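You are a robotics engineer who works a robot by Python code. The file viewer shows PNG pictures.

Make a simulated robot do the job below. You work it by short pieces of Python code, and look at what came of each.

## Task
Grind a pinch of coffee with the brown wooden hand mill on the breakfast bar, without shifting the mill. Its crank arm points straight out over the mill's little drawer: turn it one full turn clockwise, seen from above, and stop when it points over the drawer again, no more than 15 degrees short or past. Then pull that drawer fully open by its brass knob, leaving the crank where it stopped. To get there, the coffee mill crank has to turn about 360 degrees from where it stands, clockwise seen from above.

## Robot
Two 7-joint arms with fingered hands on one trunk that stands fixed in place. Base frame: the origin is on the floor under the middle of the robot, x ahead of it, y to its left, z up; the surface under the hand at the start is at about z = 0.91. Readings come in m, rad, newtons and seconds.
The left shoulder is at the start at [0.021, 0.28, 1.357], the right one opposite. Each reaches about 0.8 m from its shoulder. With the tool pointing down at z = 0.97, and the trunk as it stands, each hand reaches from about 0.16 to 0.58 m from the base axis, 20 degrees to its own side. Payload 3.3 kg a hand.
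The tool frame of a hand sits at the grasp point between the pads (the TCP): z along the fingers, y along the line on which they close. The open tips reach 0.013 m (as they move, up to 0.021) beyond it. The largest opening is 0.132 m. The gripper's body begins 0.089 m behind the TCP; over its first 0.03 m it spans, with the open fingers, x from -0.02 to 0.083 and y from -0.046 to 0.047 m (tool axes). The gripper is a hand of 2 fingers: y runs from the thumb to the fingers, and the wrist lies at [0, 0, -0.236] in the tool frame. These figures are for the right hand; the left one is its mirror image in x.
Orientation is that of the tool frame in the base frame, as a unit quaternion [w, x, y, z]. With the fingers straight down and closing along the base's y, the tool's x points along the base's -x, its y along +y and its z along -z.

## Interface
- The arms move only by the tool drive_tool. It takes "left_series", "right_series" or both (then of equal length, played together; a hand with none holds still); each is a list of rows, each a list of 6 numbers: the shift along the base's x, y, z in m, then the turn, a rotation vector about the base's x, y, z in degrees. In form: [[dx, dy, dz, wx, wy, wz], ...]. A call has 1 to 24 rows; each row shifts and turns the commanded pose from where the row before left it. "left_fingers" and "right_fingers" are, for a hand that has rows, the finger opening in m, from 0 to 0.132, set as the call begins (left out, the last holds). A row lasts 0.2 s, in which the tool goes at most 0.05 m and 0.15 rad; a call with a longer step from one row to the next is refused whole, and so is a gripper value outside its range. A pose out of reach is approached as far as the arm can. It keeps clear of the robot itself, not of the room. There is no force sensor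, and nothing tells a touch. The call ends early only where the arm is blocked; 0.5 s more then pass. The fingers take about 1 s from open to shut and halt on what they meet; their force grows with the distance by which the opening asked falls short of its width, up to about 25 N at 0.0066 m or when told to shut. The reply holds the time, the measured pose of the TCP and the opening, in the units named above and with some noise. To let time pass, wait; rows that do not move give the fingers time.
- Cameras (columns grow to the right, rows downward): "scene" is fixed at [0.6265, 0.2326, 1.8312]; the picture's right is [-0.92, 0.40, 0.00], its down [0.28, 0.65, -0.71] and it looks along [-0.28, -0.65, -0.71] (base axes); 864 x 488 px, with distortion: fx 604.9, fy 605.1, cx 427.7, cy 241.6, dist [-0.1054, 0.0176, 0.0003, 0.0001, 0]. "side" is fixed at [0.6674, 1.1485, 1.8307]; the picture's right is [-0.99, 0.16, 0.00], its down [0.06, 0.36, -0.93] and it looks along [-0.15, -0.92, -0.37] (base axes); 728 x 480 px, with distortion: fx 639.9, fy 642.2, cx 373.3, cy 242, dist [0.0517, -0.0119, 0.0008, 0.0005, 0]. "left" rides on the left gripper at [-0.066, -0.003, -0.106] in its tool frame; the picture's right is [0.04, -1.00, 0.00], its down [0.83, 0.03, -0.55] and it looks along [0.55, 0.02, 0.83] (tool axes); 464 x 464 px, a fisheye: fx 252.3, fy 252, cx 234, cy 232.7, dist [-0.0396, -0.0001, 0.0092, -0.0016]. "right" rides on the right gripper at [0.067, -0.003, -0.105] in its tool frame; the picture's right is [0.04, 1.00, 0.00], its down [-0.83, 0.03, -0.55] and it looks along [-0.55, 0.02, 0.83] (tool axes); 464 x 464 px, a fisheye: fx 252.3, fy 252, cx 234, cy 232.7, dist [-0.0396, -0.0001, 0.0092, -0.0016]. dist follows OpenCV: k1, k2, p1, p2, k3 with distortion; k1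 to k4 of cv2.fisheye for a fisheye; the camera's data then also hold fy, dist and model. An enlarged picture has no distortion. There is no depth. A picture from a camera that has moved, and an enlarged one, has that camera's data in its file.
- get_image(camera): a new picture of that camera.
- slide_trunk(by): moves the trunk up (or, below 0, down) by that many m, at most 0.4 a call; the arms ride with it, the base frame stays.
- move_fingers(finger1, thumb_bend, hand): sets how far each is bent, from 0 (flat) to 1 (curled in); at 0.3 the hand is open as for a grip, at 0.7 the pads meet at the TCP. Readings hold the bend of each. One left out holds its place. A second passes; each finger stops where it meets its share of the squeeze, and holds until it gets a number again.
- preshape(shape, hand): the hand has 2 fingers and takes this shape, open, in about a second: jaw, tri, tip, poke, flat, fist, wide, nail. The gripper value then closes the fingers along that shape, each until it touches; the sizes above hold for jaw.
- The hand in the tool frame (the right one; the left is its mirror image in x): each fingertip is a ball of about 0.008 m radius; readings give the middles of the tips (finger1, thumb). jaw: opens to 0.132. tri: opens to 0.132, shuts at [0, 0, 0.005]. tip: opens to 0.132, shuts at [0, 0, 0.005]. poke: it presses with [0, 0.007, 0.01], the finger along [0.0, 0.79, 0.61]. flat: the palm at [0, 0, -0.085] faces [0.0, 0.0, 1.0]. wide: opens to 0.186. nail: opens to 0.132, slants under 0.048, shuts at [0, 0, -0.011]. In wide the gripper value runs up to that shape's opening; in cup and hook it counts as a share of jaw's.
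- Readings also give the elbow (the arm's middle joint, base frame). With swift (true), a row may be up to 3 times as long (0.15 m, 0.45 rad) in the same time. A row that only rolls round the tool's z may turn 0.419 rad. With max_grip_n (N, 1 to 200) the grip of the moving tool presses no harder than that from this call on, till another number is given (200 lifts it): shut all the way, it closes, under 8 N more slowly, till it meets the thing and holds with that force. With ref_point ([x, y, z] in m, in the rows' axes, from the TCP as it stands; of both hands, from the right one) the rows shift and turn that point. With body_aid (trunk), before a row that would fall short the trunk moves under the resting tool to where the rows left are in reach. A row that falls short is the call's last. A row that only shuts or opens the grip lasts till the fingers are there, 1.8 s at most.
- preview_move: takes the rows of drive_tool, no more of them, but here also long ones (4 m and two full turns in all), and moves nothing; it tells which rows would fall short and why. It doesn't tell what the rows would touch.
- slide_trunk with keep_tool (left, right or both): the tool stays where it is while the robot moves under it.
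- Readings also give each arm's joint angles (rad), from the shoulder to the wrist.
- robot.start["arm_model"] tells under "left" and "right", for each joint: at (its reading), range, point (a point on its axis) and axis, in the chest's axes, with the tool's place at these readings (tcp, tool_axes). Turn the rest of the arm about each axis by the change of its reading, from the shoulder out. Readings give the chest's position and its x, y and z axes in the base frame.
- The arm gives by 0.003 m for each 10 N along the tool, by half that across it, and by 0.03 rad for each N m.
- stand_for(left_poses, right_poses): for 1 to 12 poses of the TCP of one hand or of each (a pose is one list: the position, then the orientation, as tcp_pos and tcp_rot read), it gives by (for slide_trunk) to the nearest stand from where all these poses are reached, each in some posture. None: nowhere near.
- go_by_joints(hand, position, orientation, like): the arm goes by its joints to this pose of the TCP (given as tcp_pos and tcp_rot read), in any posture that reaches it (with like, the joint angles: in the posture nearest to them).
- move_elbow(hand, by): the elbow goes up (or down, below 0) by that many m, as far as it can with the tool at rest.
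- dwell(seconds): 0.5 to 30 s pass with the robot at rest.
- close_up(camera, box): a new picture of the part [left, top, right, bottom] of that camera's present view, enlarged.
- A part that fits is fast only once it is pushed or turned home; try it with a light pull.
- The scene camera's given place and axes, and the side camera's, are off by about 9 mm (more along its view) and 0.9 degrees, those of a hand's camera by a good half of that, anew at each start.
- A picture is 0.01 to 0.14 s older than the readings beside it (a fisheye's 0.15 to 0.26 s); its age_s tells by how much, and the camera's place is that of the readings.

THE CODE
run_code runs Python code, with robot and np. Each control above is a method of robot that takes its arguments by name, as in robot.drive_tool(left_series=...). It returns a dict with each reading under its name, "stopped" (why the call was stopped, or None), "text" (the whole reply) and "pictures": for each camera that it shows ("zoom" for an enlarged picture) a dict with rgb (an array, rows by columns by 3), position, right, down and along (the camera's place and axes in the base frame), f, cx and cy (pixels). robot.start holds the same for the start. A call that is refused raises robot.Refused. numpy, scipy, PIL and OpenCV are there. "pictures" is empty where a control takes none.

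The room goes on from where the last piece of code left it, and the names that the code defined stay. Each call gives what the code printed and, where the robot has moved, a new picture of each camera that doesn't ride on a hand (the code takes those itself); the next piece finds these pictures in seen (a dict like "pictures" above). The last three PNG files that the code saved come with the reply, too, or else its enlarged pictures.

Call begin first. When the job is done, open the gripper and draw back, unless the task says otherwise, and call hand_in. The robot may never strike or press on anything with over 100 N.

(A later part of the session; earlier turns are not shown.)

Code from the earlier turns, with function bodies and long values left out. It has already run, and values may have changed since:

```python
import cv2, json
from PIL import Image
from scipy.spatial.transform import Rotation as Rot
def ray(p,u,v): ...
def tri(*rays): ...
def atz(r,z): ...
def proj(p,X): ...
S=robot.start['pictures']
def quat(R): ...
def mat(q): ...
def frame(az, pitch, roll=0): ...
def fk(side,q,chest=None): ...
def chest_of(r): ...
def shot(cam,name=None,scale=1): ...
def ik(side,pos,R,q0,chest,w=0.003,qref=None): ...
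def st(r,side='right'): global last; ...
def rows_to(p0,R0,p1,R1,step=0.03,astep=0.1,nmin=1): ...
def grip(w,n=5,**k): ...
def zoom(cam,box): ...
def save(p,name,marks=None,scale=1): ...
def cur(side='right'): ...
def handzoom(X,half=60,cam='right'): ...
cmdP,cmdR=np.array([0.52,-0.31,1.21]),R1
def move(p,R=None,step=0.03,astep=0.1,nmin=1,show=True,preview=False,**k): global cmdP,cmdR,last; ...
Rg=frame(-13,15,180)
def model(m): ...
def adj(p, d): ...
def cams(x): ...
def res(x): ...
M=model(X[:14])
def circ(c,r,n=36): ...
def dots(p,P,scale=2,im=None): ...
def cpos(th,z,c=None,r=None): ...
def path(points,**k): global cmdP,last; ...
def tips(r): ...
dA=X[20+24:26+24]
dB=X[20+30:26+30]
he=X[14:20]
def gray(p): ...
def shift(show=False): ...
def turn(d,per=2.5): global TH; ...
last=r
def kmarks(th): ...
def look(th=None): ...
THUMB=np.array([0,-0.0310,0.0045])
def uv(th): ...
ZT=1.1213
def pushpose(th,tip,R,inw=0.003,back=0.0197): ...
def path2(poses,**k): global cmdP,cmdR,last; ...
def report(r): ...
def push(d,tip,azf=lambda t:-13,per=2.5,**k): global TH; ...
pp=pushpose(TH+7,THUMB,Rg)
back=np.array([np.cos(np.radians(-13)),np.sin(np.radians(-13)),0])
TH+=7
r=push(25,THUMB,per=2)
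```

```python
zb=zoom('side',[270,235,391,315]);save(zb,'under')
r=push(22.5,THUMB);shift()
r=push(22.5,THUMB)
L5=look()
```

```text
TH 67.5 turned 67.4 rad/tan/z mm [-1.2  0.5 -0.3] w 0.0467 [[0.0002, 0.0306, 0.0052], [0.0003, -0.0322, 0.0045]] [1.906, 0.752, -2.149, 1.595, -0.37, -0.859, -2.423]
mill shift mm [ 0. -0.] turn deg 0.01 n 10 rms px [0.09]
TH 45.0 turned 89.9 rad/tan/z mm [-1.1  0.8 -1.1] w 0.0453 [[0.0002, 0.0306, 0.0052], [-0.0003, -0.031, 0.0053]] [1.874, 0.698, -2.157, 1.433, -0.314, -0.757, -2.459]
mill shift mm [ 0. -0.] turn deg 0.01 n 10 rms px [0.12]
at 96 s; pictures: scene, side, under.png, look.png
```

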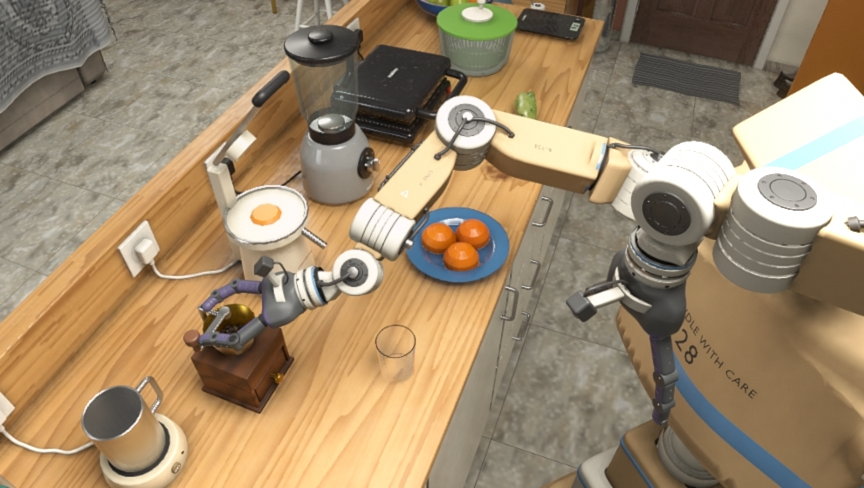

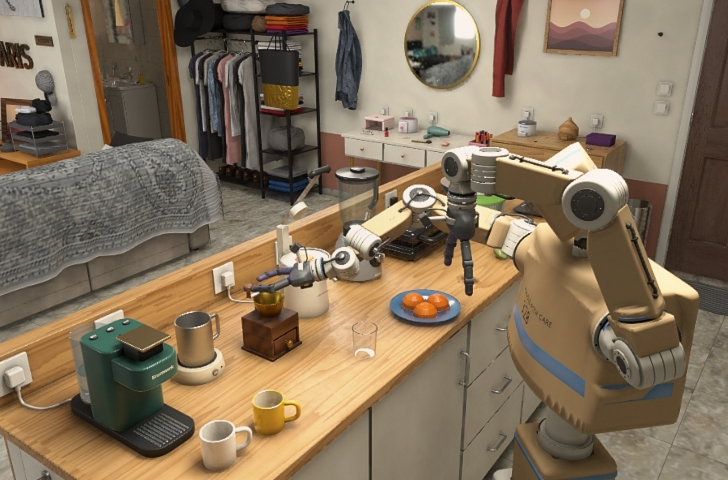

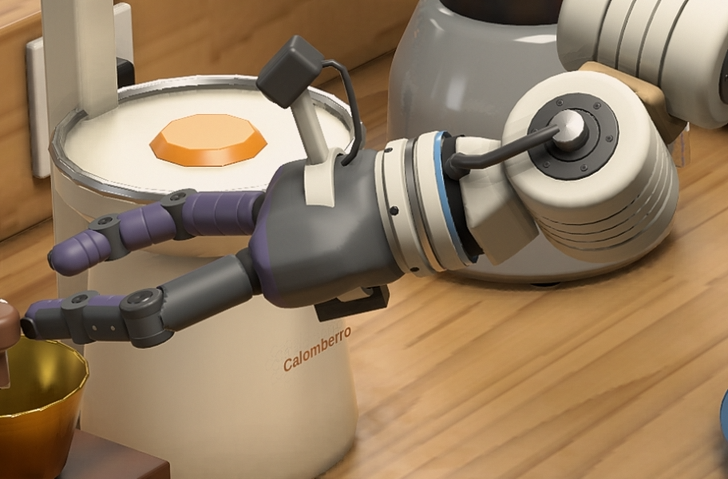

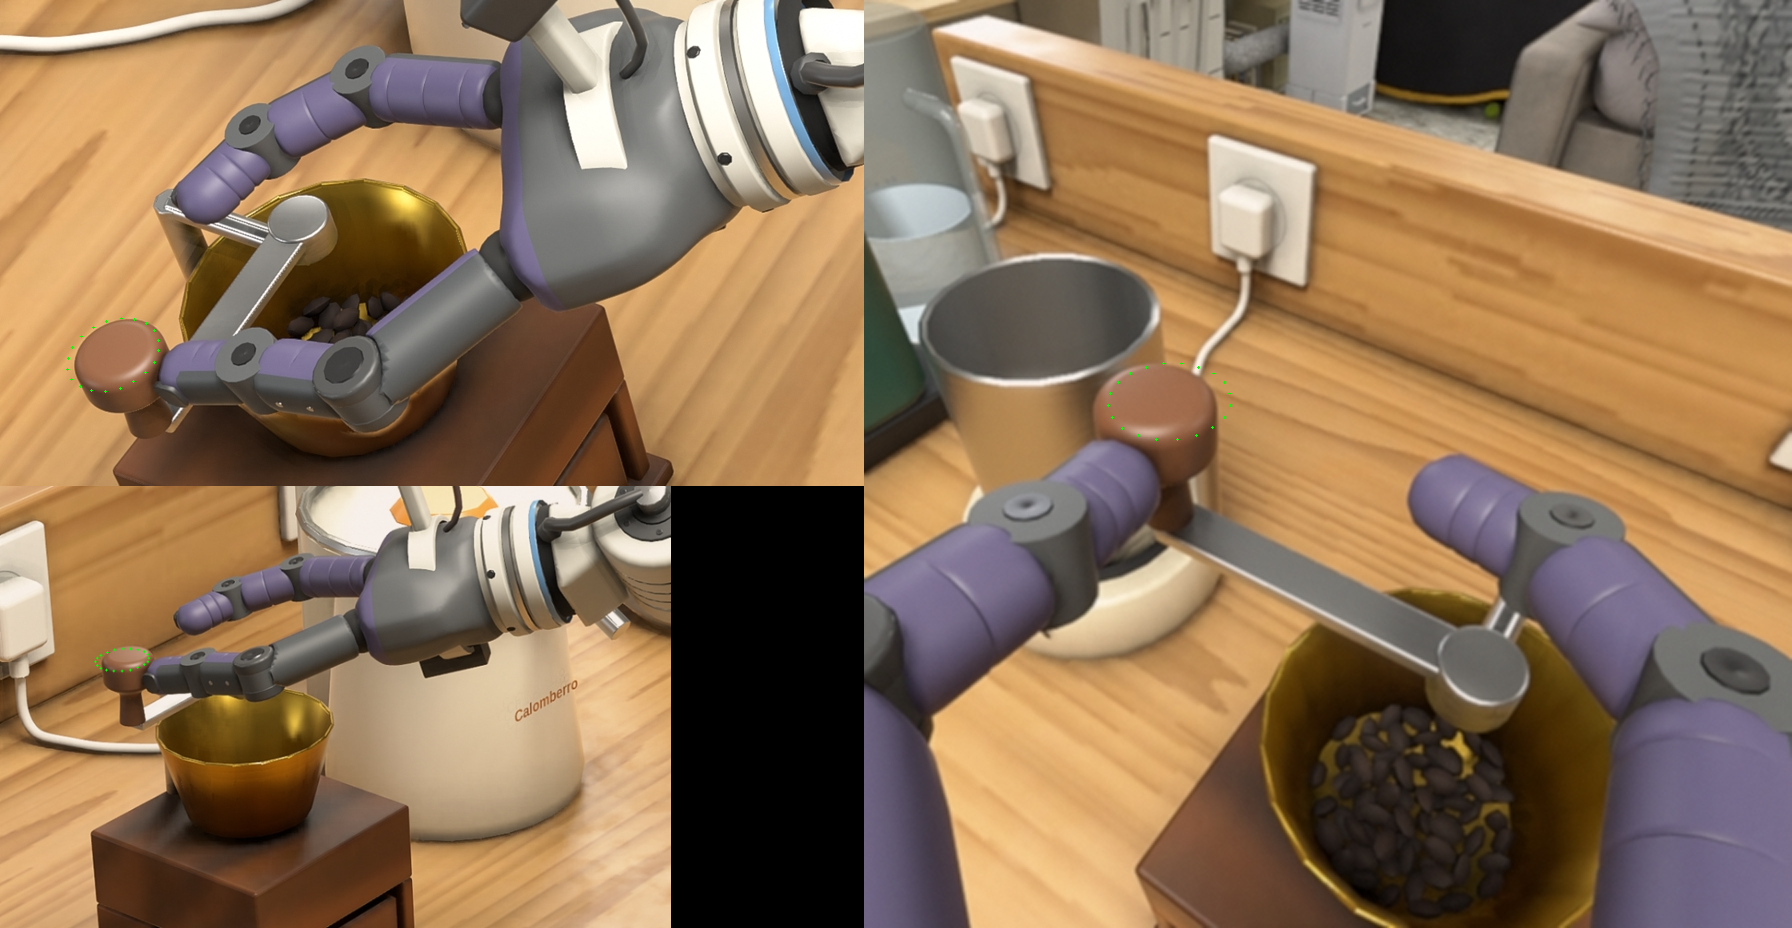

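```python
r=push(22.5,THUMB);shift()
r=push(22.5,THUMB,inw=0.002)
L6=look()
```

```text
TH 22.5 turned 112.4 rad/tan/z mm [-0.2  0.6 -0.4] w 0.0443 [[0.0002, 0.0306, 0.0052], [-0.0003, -0.031, 0.0053]] [1.847, 0.667, -2.171, 1.279, -0.26, -0.646, -2.494]
mill shift mm [-0. -0.] turn deg 0.01 n 10 rms px [0.11]
TH 0.0 turned 134.9 rad/tan/z mm [ 1.1 -0.3 -0.9] w 0.0457 [[0.0002, 0.0306, 0.0052], [0.0006, -0.0314, 0.0046]] [1.819, 0.653, -2.185, 1.138, -0.209, -0.531, -2.525]
mill shift mm [ 0. -0.] turn deg 0.01 n 10 rms px [0.07]
at 100 s; pictures: scene, side, look.png
```

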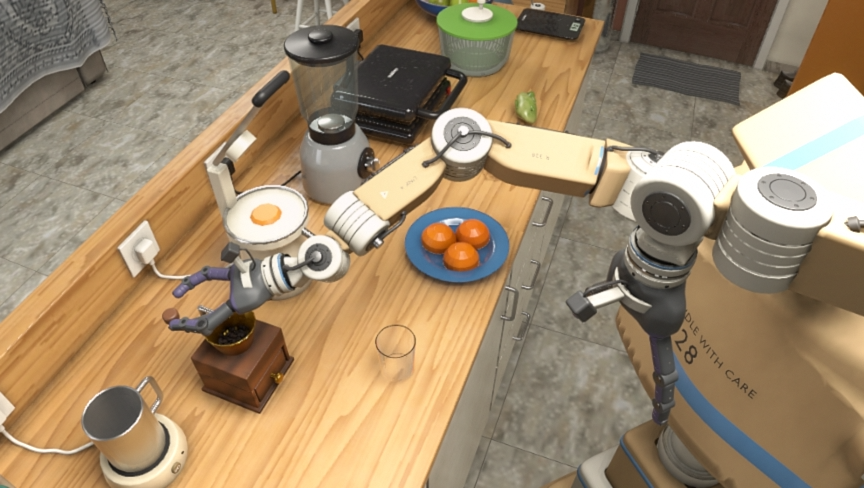

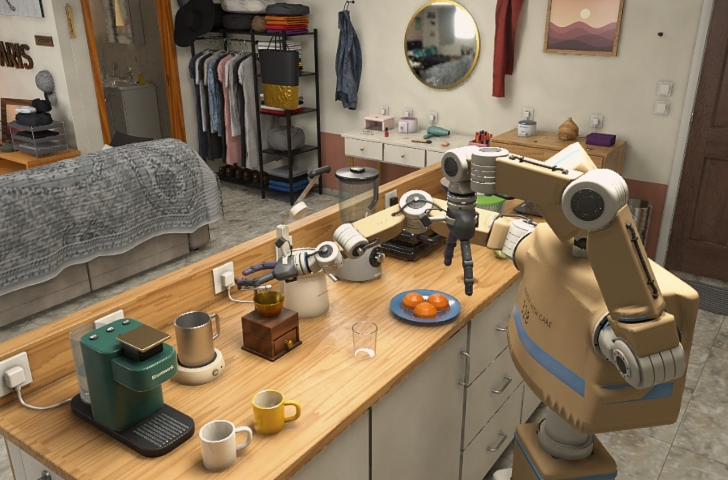

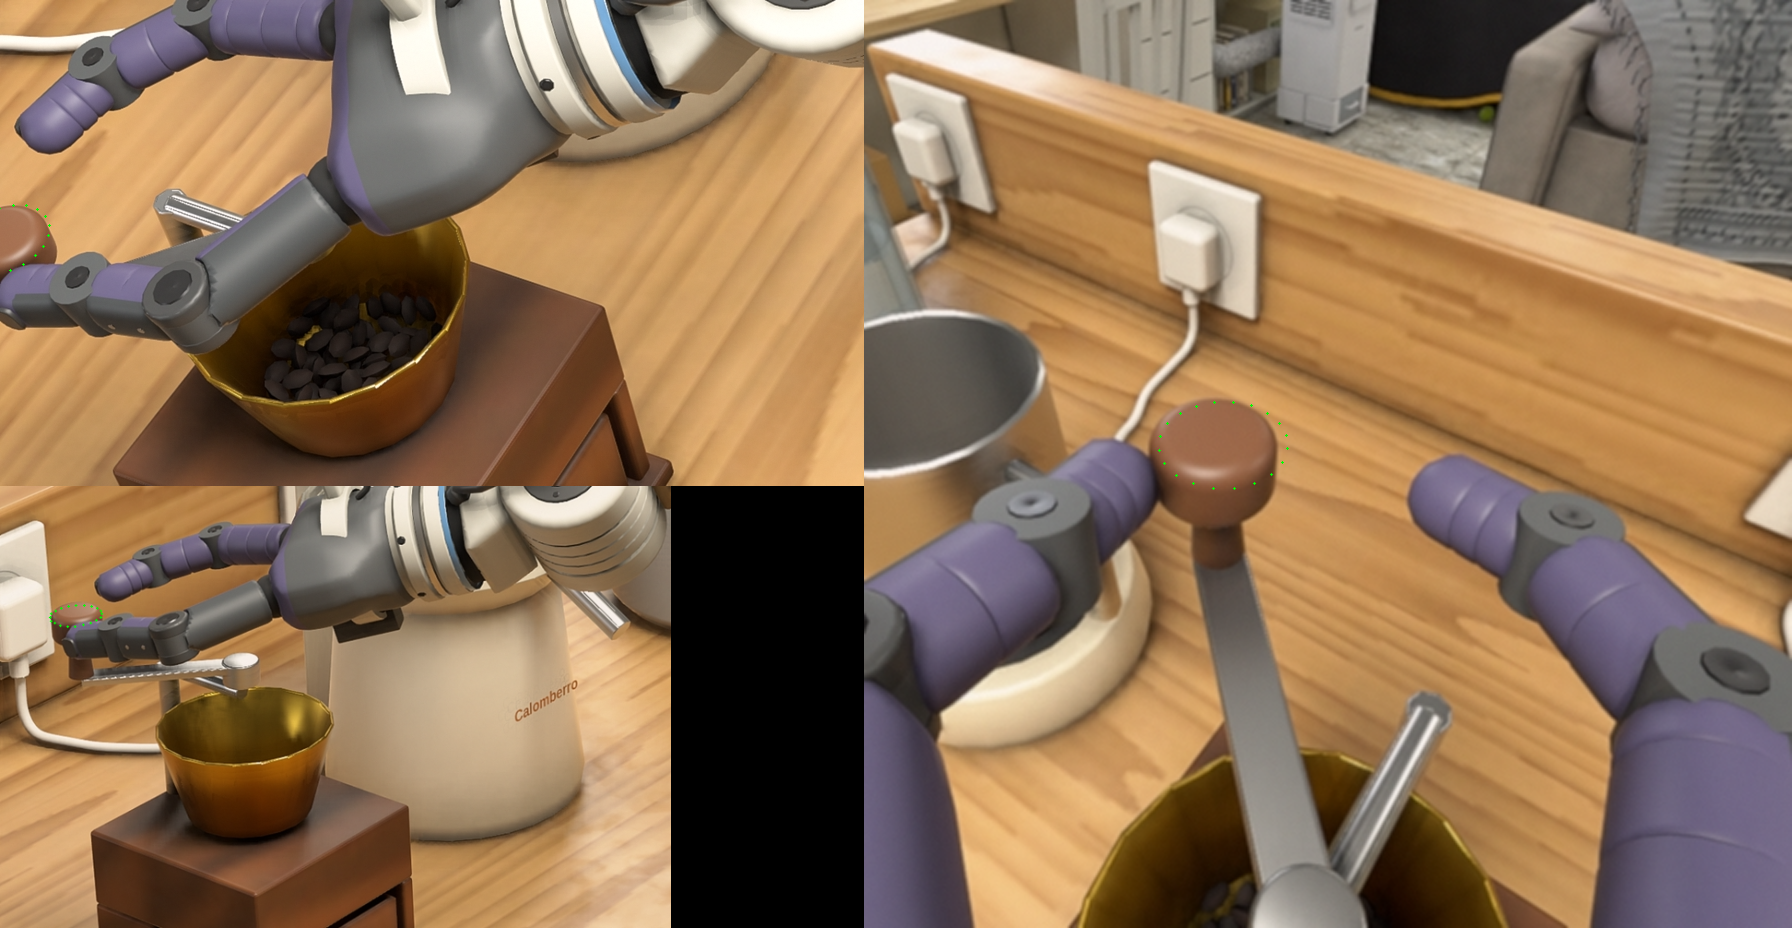

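```python
print('socket',*tri(ray(adj(S['scene'],dA),139,248),ray(adj(S['side'],dB),223,277)))
print('plug',*tri(ray(adj(S['scene'],dA),147,250),ray(adj(S['side'],dB),227,277)))
azf=lambda t: float(np.interp(t,[-66,0],[-36,-13]))
P=[]
for t in np.linspace(0,-66,23)[1:]:
    R=frame(azf(t),15,180);P.append((pushpose(t,THUMB,R,inw=0.002),R))
path2(P,preview=True)
print(max(p[0]-p[1] for p,R in P),P[-1][0])
r=push(22,THUMB,azf,inw=0.002);shift()
r=push(22,THUMB,azf,inw=0.002)
def look(th=None):
    sol,a,b=shift()
    a6=zoom('scene',[150,255,330,356]);b6=zoom('side',[225,245,345,324]);h=zoom('right',[115,110,375,370])
    mk=kmarks(TH if th is None else th)
    i1=dots(adj(a6,dA),mk,1);i2=dots(adj(b6,dB),mk,1);i3=dots(adj(h,he),mk,2)
    W=864;i2=cv2.resize(i2,(int(i2.shape[1]*442/i2.shape[0]),442));i2=np.pad(i2,((0,0),(0,W-i2.shape[1]),(0,0)))
    L=np.vstack([i1,i2]);L=cv2.resize(L,(W,i3.shape[0]))
    Image.fromarray(np.hstack([L,i3])).save('look.png');return a6,b6,h
L7=look()
```

```text
socket [ 0.8163 -0.7506  0.9879] [0.0013, 0.0013]
plug [ 0.8012 -0.7289  0.9962] [0.0026, 0.0026]
every row is in reach
right fingertips at the last pose, as now bent (base frame): [[0.687, -0.532, 1.121], [0.723, -0.482, 1.121]]
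1.2087114342915826 [ 0.7014 -0.5041  1.1225]
TH -22.0 turned 156.9 rad/tan/z mm [ 0.9 -0.4  0.9] w 0.0456 [[0.0002, 0.0306, 0.0052], [-0.0005, -0.0315, 0.005]] [1.799, 0.62, -2.142, 1.077, -0.326, -0.613, -2.457]
mill shift mm [ 0. -0.] turn deg 0.01 n 10 rms px [0.06]
TH -44.0 turned 178.9 rad/tan/z mm [ 0.2 -0.5  0.2] w 0.0446 [[0.0002, 0.0306, 0.0052], [-0.0005, -0.0315, 0.005]] [1.789, 0.616, -2.096, 1.068, -0.445, -0.714, -2.388]
mill shift mm [ 0. -0.] turn deg 0.01 n 10 rms px [0.05]
at 105 s; pictures: scene, side, look.png
```

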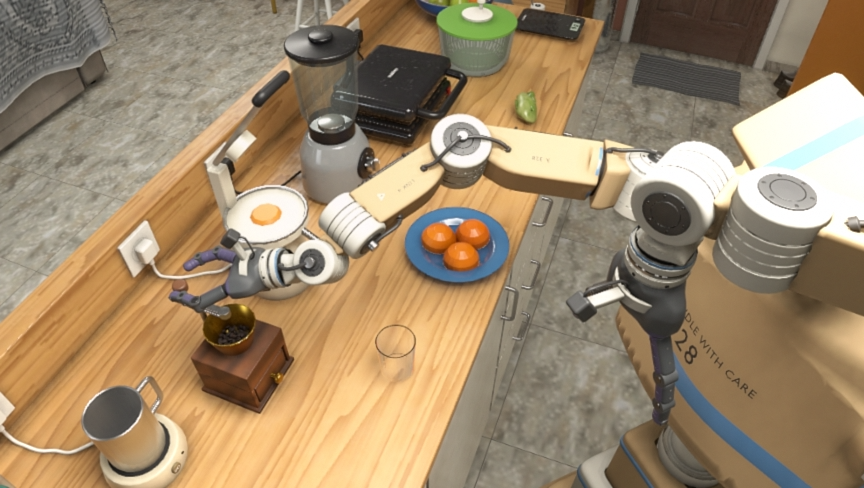

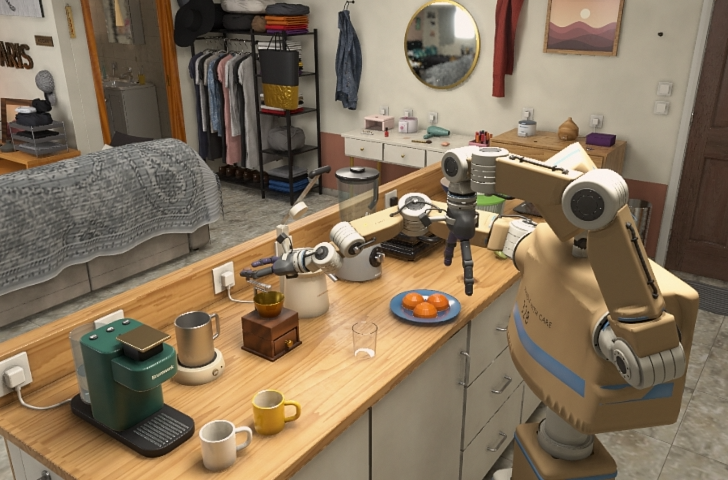

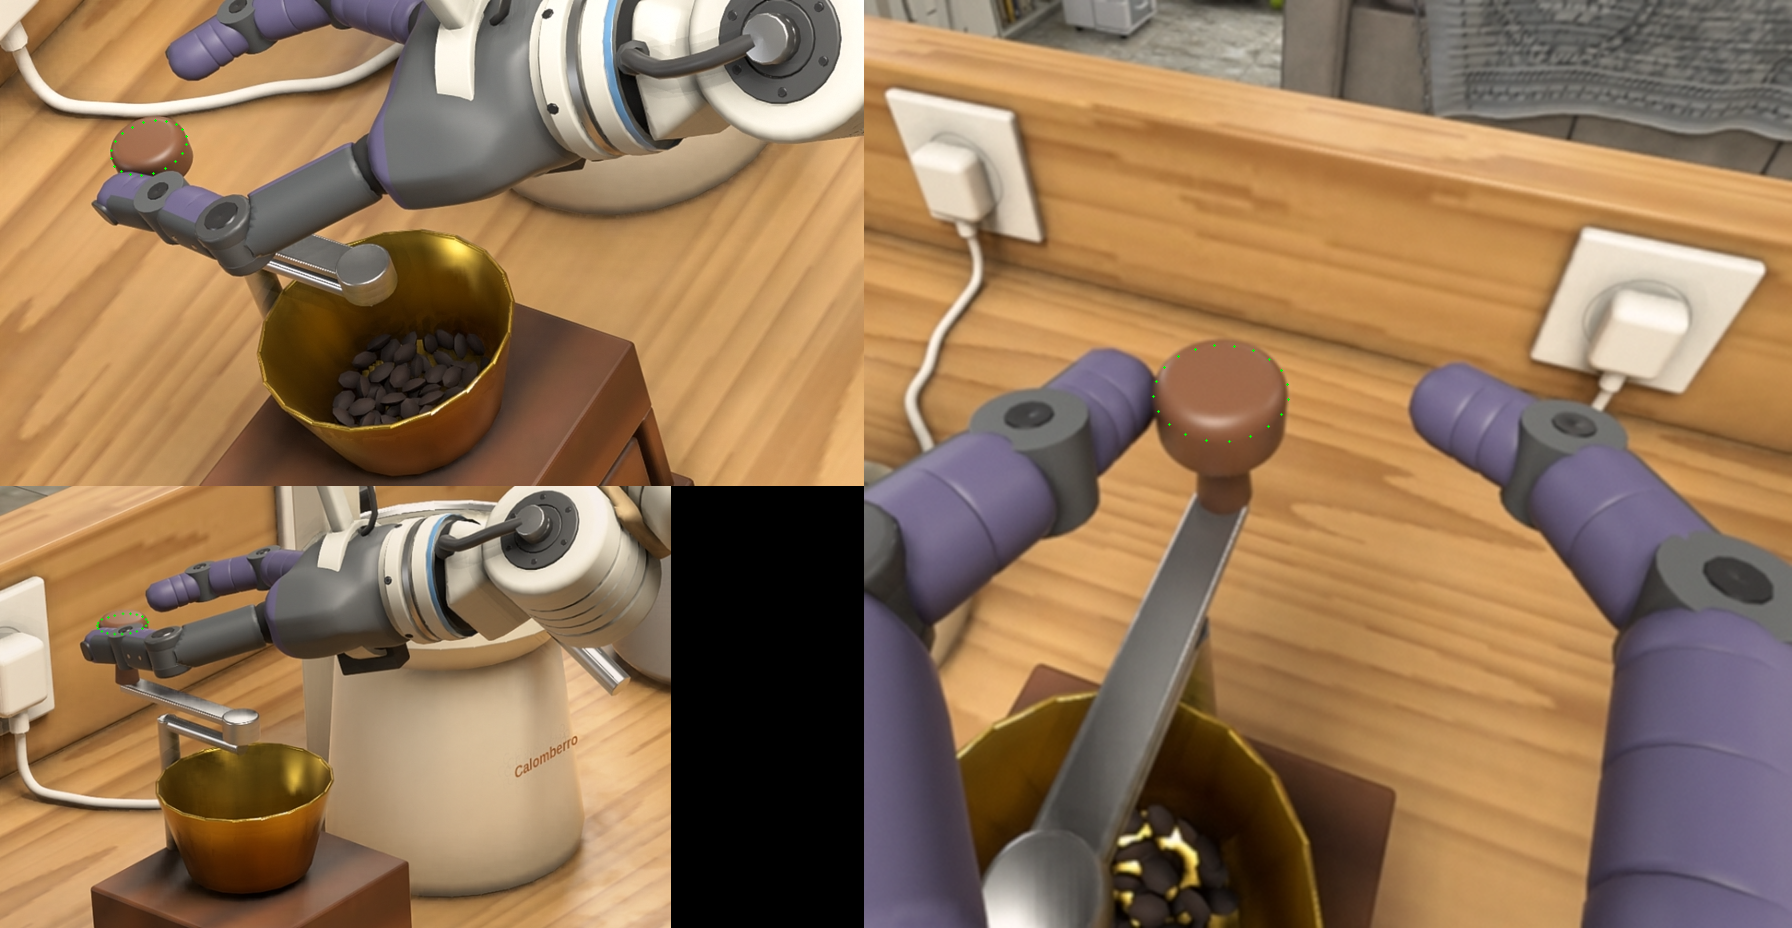

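```python
azf=lambda t: float(np.interp(t,[-70,-44,0],[-38,-28.33,-13]))
r=push(26,THUMB,azf,inw=0.002)
u,v=uv(TH)
move(cmdP-0.006*v,show=False)
move(cmdP+[0,0,0.04],step=0.015,show=False)
move(np.array([0.68,-0.47,1.175]),Rg,show=False)
sol,a,b=shift()
ims=[];HK=[]
for f1,tb in((0.3,0.8),(0.3,0.9),(0.8,0.3),(0.9,0.3)):
    if f1>0.5 and not HK[-1][0]>0.5: robot.move_fingers(finger1=0.3,thumb_bend=0.3,hand='right')
    r=robot.move_fingers(finger1=f1,thumb_bend=tb,hand='right');r=robot.dwell(seconds=0.5);last=r
    print(f1,tb,r['right_bend'],r['right_fingertips'])
    h=zoom('right',[92,150,392,450]);HK.append((f1,tb,r,h))
    # view rectified onto the hand's y-z plane, 3 px per mm
    p=np.array(r['right_tcp_pos']);R=mat(r['right_tcp_rot'])
    yy,zz=np.meshgrid(np.arange(-90,90,1/3.)/1e3,np.arange(30,-100,-1/3.)/1e3)
    Pw=p+np.stack([0*yy+0.0,yy,zz],-1).reshape(-1,3)@R.T
    m=proj(adj(h,he),Pw).reshape(*yy.shape,2).astype(np.float32)
    im=cv2.remap(np.asarray(h['rgb']).astype(np.uint8),m[...,0],m[...,1],cv2.INTER_LINEAR)
    for t in r['right_fingertips']: cv2.circle(im,(int((t[1]*1e3+90)*3),int((30-t[2]*1e3)*3)),24,(0,255,0),1)
    ims.append(im)
Image.fromarray(np.vstack([np.hstack(ims[:2]),np.hstack(ims[2:])])).save('hooks.png')
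```

```text
TH -70.0 turned 204.9 rad/tan/z mm [-0.6 -0.1  1.2] w 0.0457 [[0.0002, 0.0306, 0.0052], [-0.0001, -0.0306, 0.0035]] [1.772, 0.609, -1.997, 1.087, -0.663, -0.881, -2.262]
mill shift mm [-0.  0.] turn deg -0.01 n 10 rms px [0.17]
0.3 0.8 [0.4, 0.68] [[0.0004, 0.0571, 0.0075], [-0.0001, -0.0069, 0.0009]]
0.3 0.9 [0.32, 0.91] [[0.0002, 0.0713, 0.0069], [0.0003, 0.0154, -0.0146]]
0.8 0.3 [0.51, 0.61] [[-0.0012, 0.0357, 0.0119], [0.0001, -0.0301, 0.008]]
0.9 0.3 [0.76, 0.51] [[0.0003, -0.0047, -0.0004], [0.0003, -0.0552, 0.0084]]
at 120 s; pictures: scene, side, hooks.png
```

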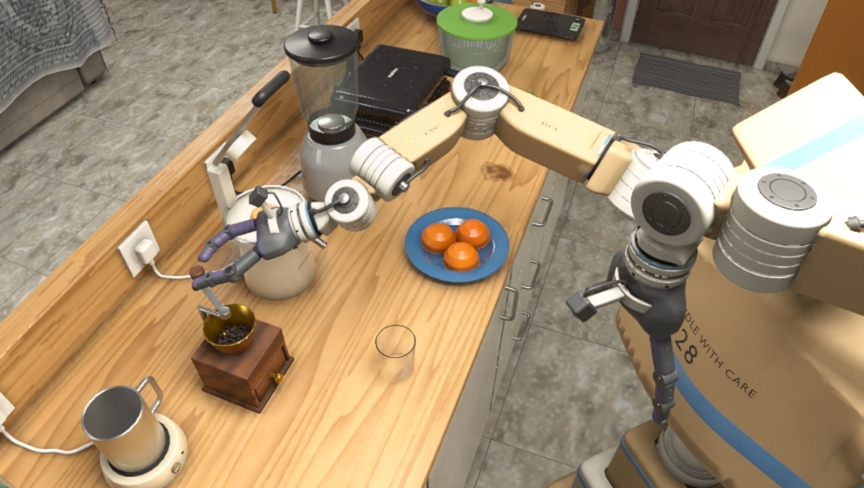

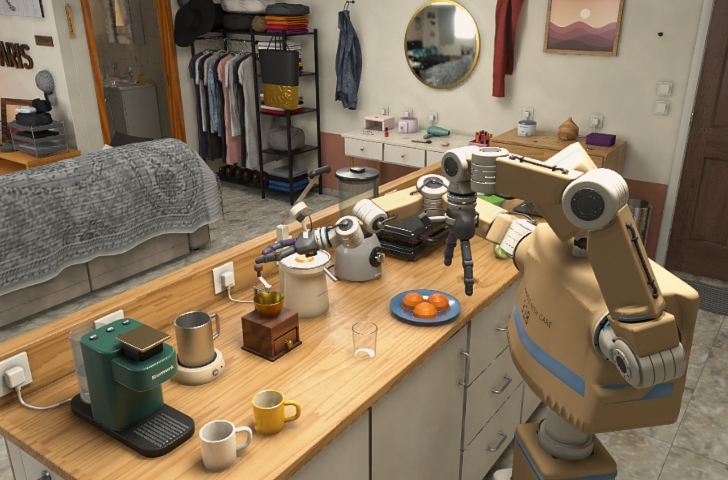

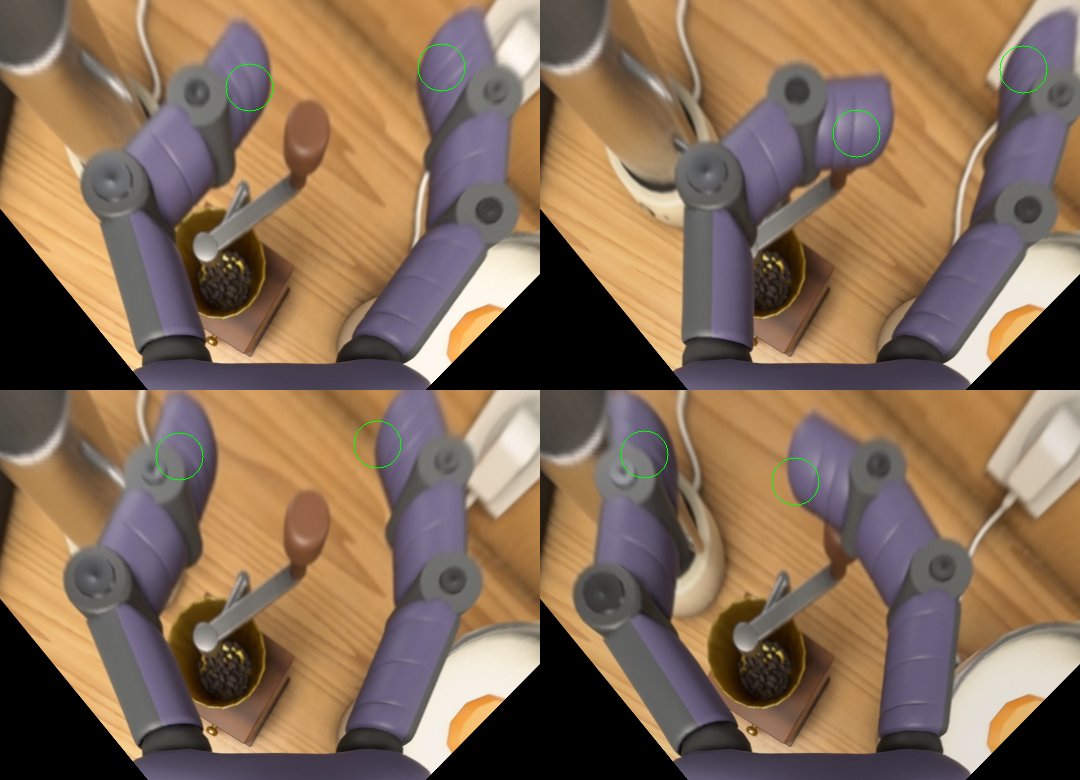

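```python
r=grip(0.132,n=6,max_grip_n=20);print(r['right_bend'],r['right_fingertips'])
def setf(f1,tb):
    global last
    for i in range(4):
        r=robot.move_fingers(finger1=f1,thumb_bend=tb,hand='right')
        if abs(r['right_bend'][0]-f1)<0.025 and abs(r['right_bend'][1]-tb)<0.025: break
    for i in range(2):
        r=robot.dwell(seconds=1.0);print(r['right_bend'],r['right_fingertips'])
    last=r;return r
r=setf(0.3,0.9)
TIP=np.array(r['right_fingertips'][1]);TIP[0]=0
print(cmdP,r['right_tcp_pos'])
Rh=frame(-18,15,180)
pp=pushpose(TH+6,TIP,Rh,inw=0.001);print(pp)
move(pp+[0,0,0.035],Rh,step=0.015)
L8=look()
```

```text
[0.3, 0.3] [[0.0008, 0.074, 0.0069], [0.0001, -0.0746, 0.0051]]
[0.3, 0.95] [[0.0008, 0.074, 0.0069], [0.0004, 0.0214, -0.0266]]
[0.3, 0.91] [[0.0008, 0.074, 0.0069], [-0.0002, 0.0214, -0.029]]
[ 0.68  -0.47   1.175] [0.6794, -0.4697, 1.1747]
[ 0.7588 -0.469   1.1138]
t 130.4 stopped None pos [0.7591, -0.468, 1.1476] z [ 0.92  -0.293 -0.26 ] x [ 0.247 -0.08   0.966] w 0.0475 bend [0.3, 0.93] 
 q [1.784, 0.585, -2.094, 0.892, -0.29, -0.435, -2.557] elbow [0.2774, -0.4213, 1.2762] chest [0.0087, -0.0027, 1.2367]
mill shift mm [0. 0.] turn deg -0.0 n 10 rms px [0.04]
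at 130 s; pictures: scene, side, look.png
```

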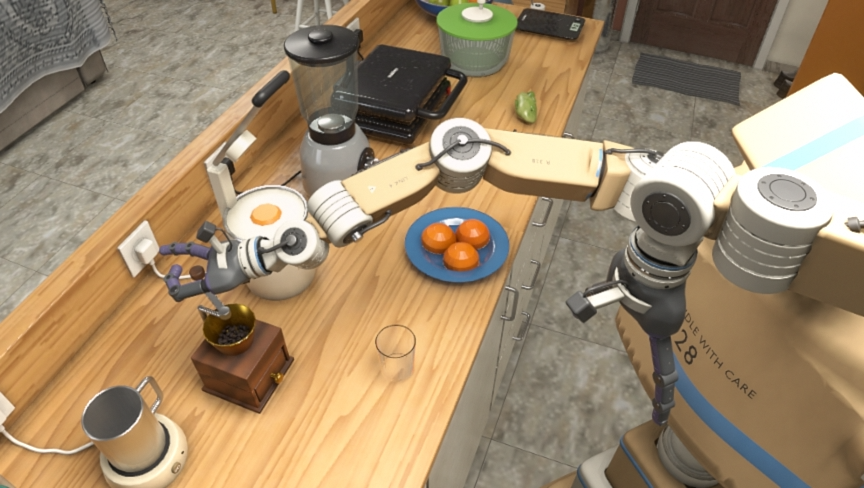

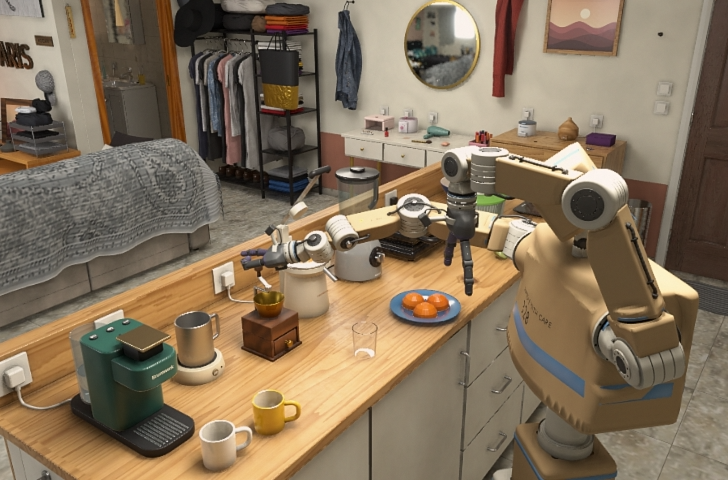

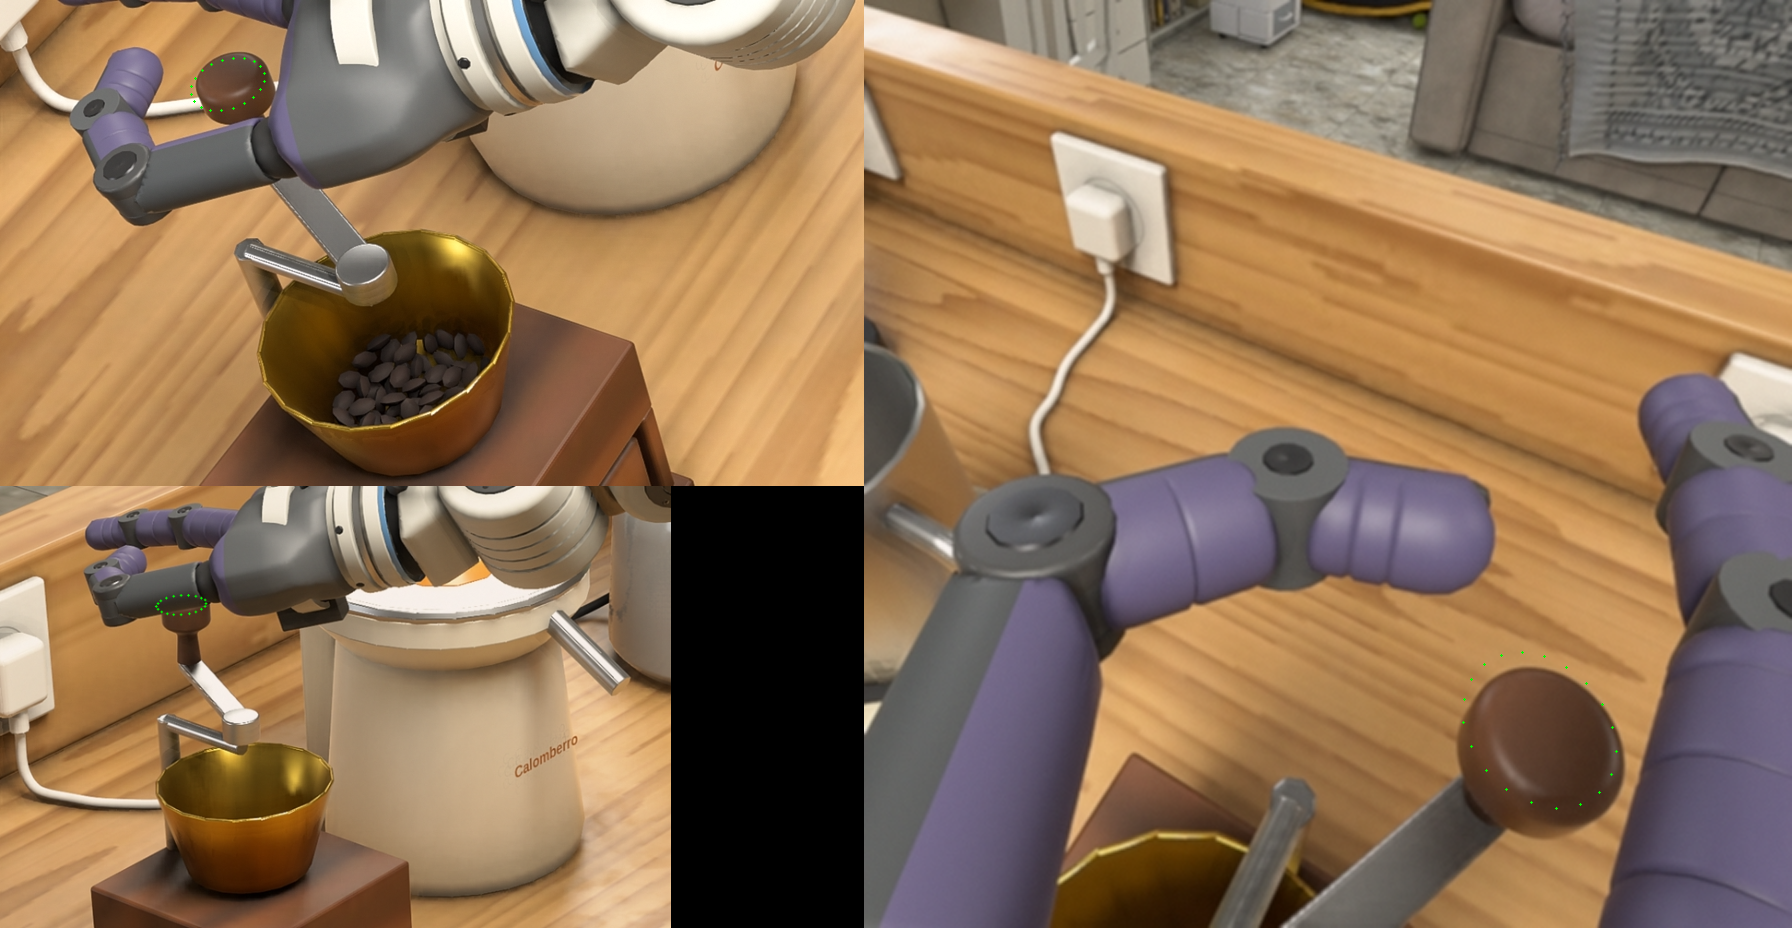

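```python
r=setf(0.3,0.78)
for i in range(3):
    r=robot.dwell(seconds=1.0);print(r['right_bend'],r['right_fingertips'])
last=r
TIP=np.array(r['right_fingertips'][1]);TIP[0]=0
TH=-71.5
pp=pushpose(TH+5,TIP,Rh,inw=0.001);print(pp,'knob in tool',Rh.T@(cpos(TH,ZT)-pp))
move(pp+[0,0,0.03],Rh,step=0.015);print(last['right_fingertips'])
L9=look()
```

```text
[0.3, 0.8] [[0.0008, 0.074, 0.0069], [0.0011, 0.0089, -0.0091]]
[0.3, 0.78] [[0.0008, 0.074, 0.0069], [0.0008, 0.005, -0.0034]]
[0.3, 0.78] [[0.0008, 0.074, 0.0069], [0.0008, 0.005, -0.0034]]
[0.3, 0.78] [[0.0008, 0.074, 0.0069], [0.0008, 0.005, -0.0034]]
[0.3, 0.78] [[0.0008, 0.074, 0.0069], [0.0008, 0.005, -0.0034]]
[ 0.7277 -0.4791  1.1204] knob in tool [-0.005   0.0229 -0.0219]
t 137.7 stopped None pos [0.7262, -0.4771, 1.1502] z [ 0.921 -0.295 -0.256] x [ 0.243 -0.079  0.967] w 0.0543 bend [0.3, 0.78] 
 q [1.857, 0.726, -2.114, 1.147, -0.298, -0.546, -2.559] elbow [0.2509, -0.4559, 1.2875] chest [0.0074, -0.0012, 1.237]
[[0.0008, 0.074, 0.0069], [0.0008, 0.005, -0.0034]]
mill shift mm [0. 0.] turn deg -0.0 n 10 rms px [0.1]
at 138 s; pictures: scene, side, look.png
```

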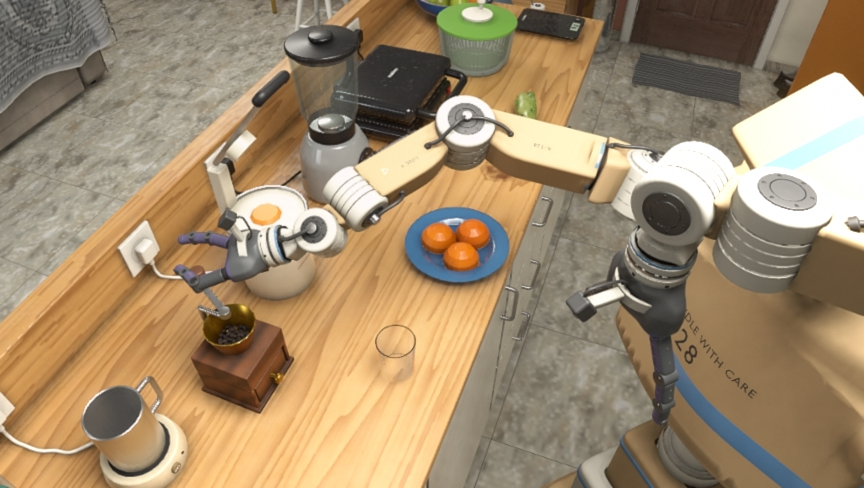

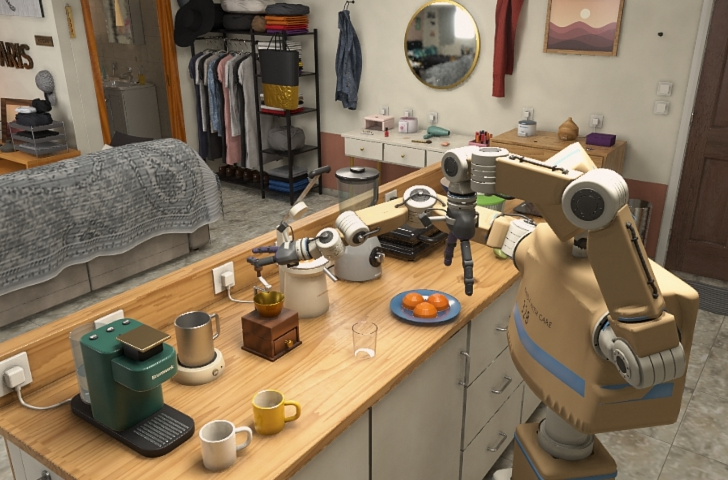

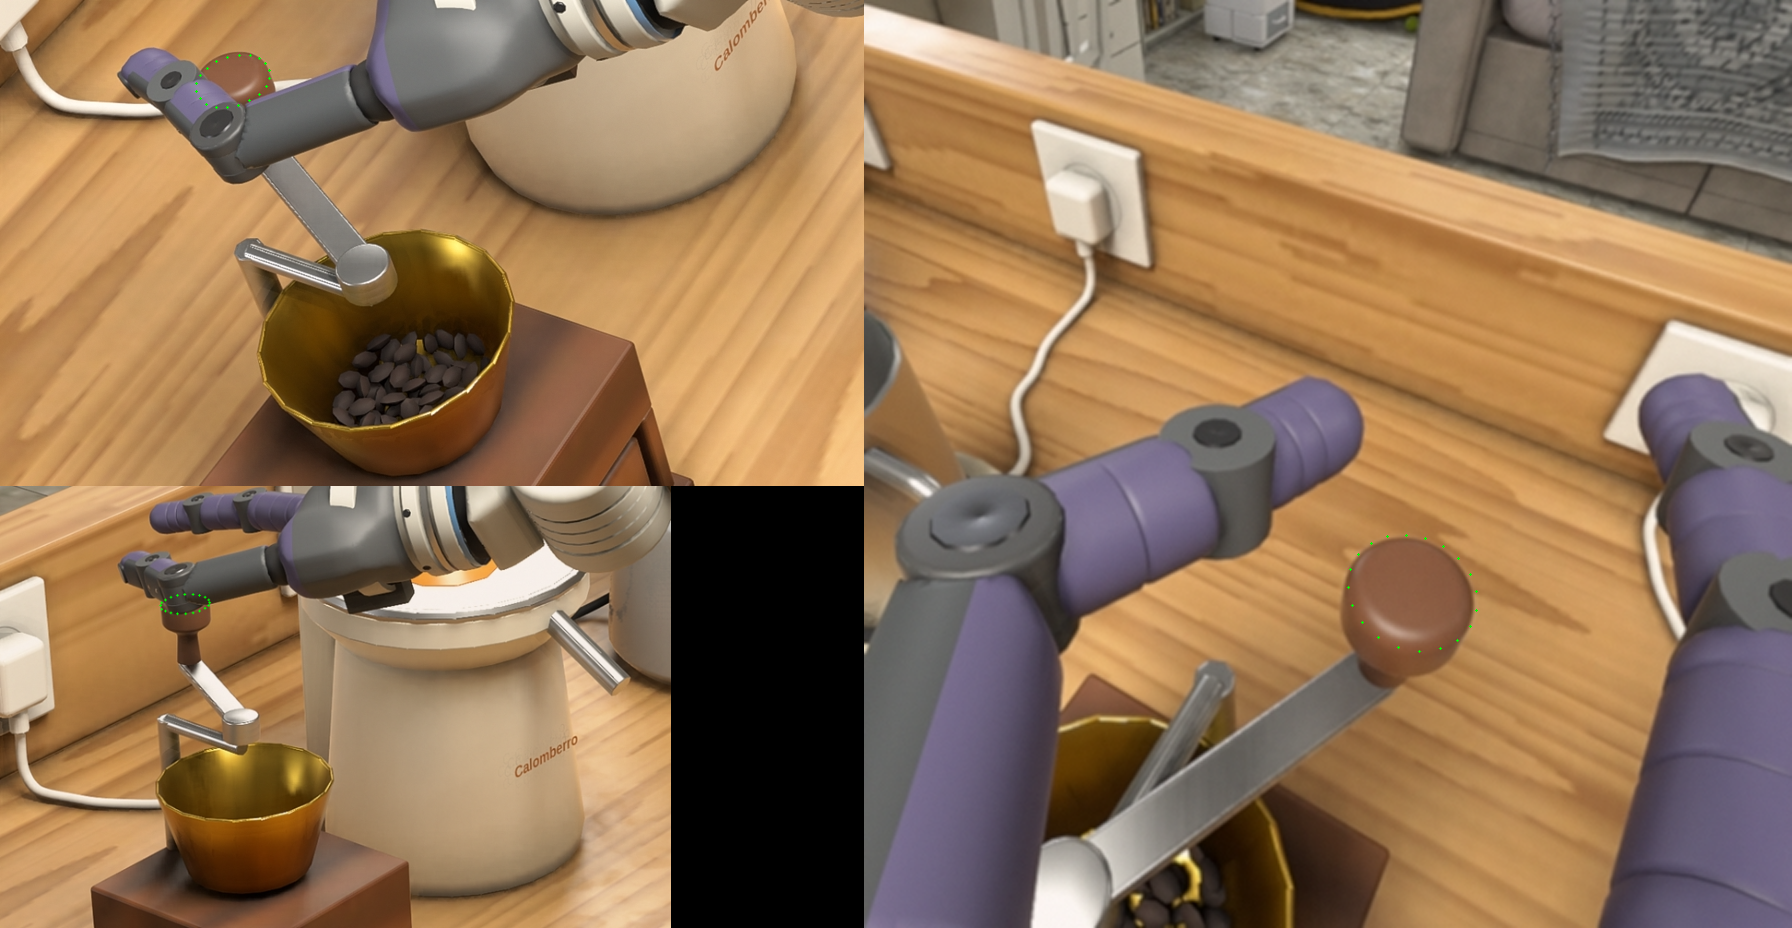

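```python
move(pp,Rh,step=0.008);shift()
TH+=5
azf=lambda t: float(np.interp(t,[-117,-66.5],[-28,-18]))
r=push(25,TIP,azf,inw=0.001);shift()
r=push(25,TIP,azf,inw=0.0)
L10=look()
```

```text
t 139.1 stopped None pos [0.7268, -0.4793, 1.1201] z [ 0.921 -0.294 -0.257] x [ 0.244 -0.081  0.966] w 0.0543 bend [0.3, 0.78] 
 q [1.792, 0.723, -2.136, 1.134, -0.222, -0.564, -2.562] elbow [0.2568, -0.4563, 1.2711] chest [0.0075, -0.0011, 1.237]
mill shift mm [0. 0.] turn deg -0.0 n 10 rms px [0.08]
TH -91.5 turned 226.4 rad/tan/z mm [ 0.5 -0.8 -1.5] w 0.0574 [[0.0008, 0.074, 0.0069], [0.0004, 0.0006, 0.0014]] [1.827, 0.794, -2.121, 1.29, -0.307, -0.723, -2.512]
mill shift mm [0. 0.] turn deg -0.01 n 10 rms px [0.11]
TH -116.5 turned 251.4 rad/tan/z mm [1.1 0.6 0.3] w 0.0552 [[0.0008, 0.074, 0.0069], [-0.0003, 0.0041, -0.003]] [1.845, 0.846, -2.056, 1.456, -0.483, -0.902, -2.405]
mill shift mm [-0. -0.] turn deg -0.01 n 10 rms px [0.09]
at 144 s; pictures: scene, side, look.png
```

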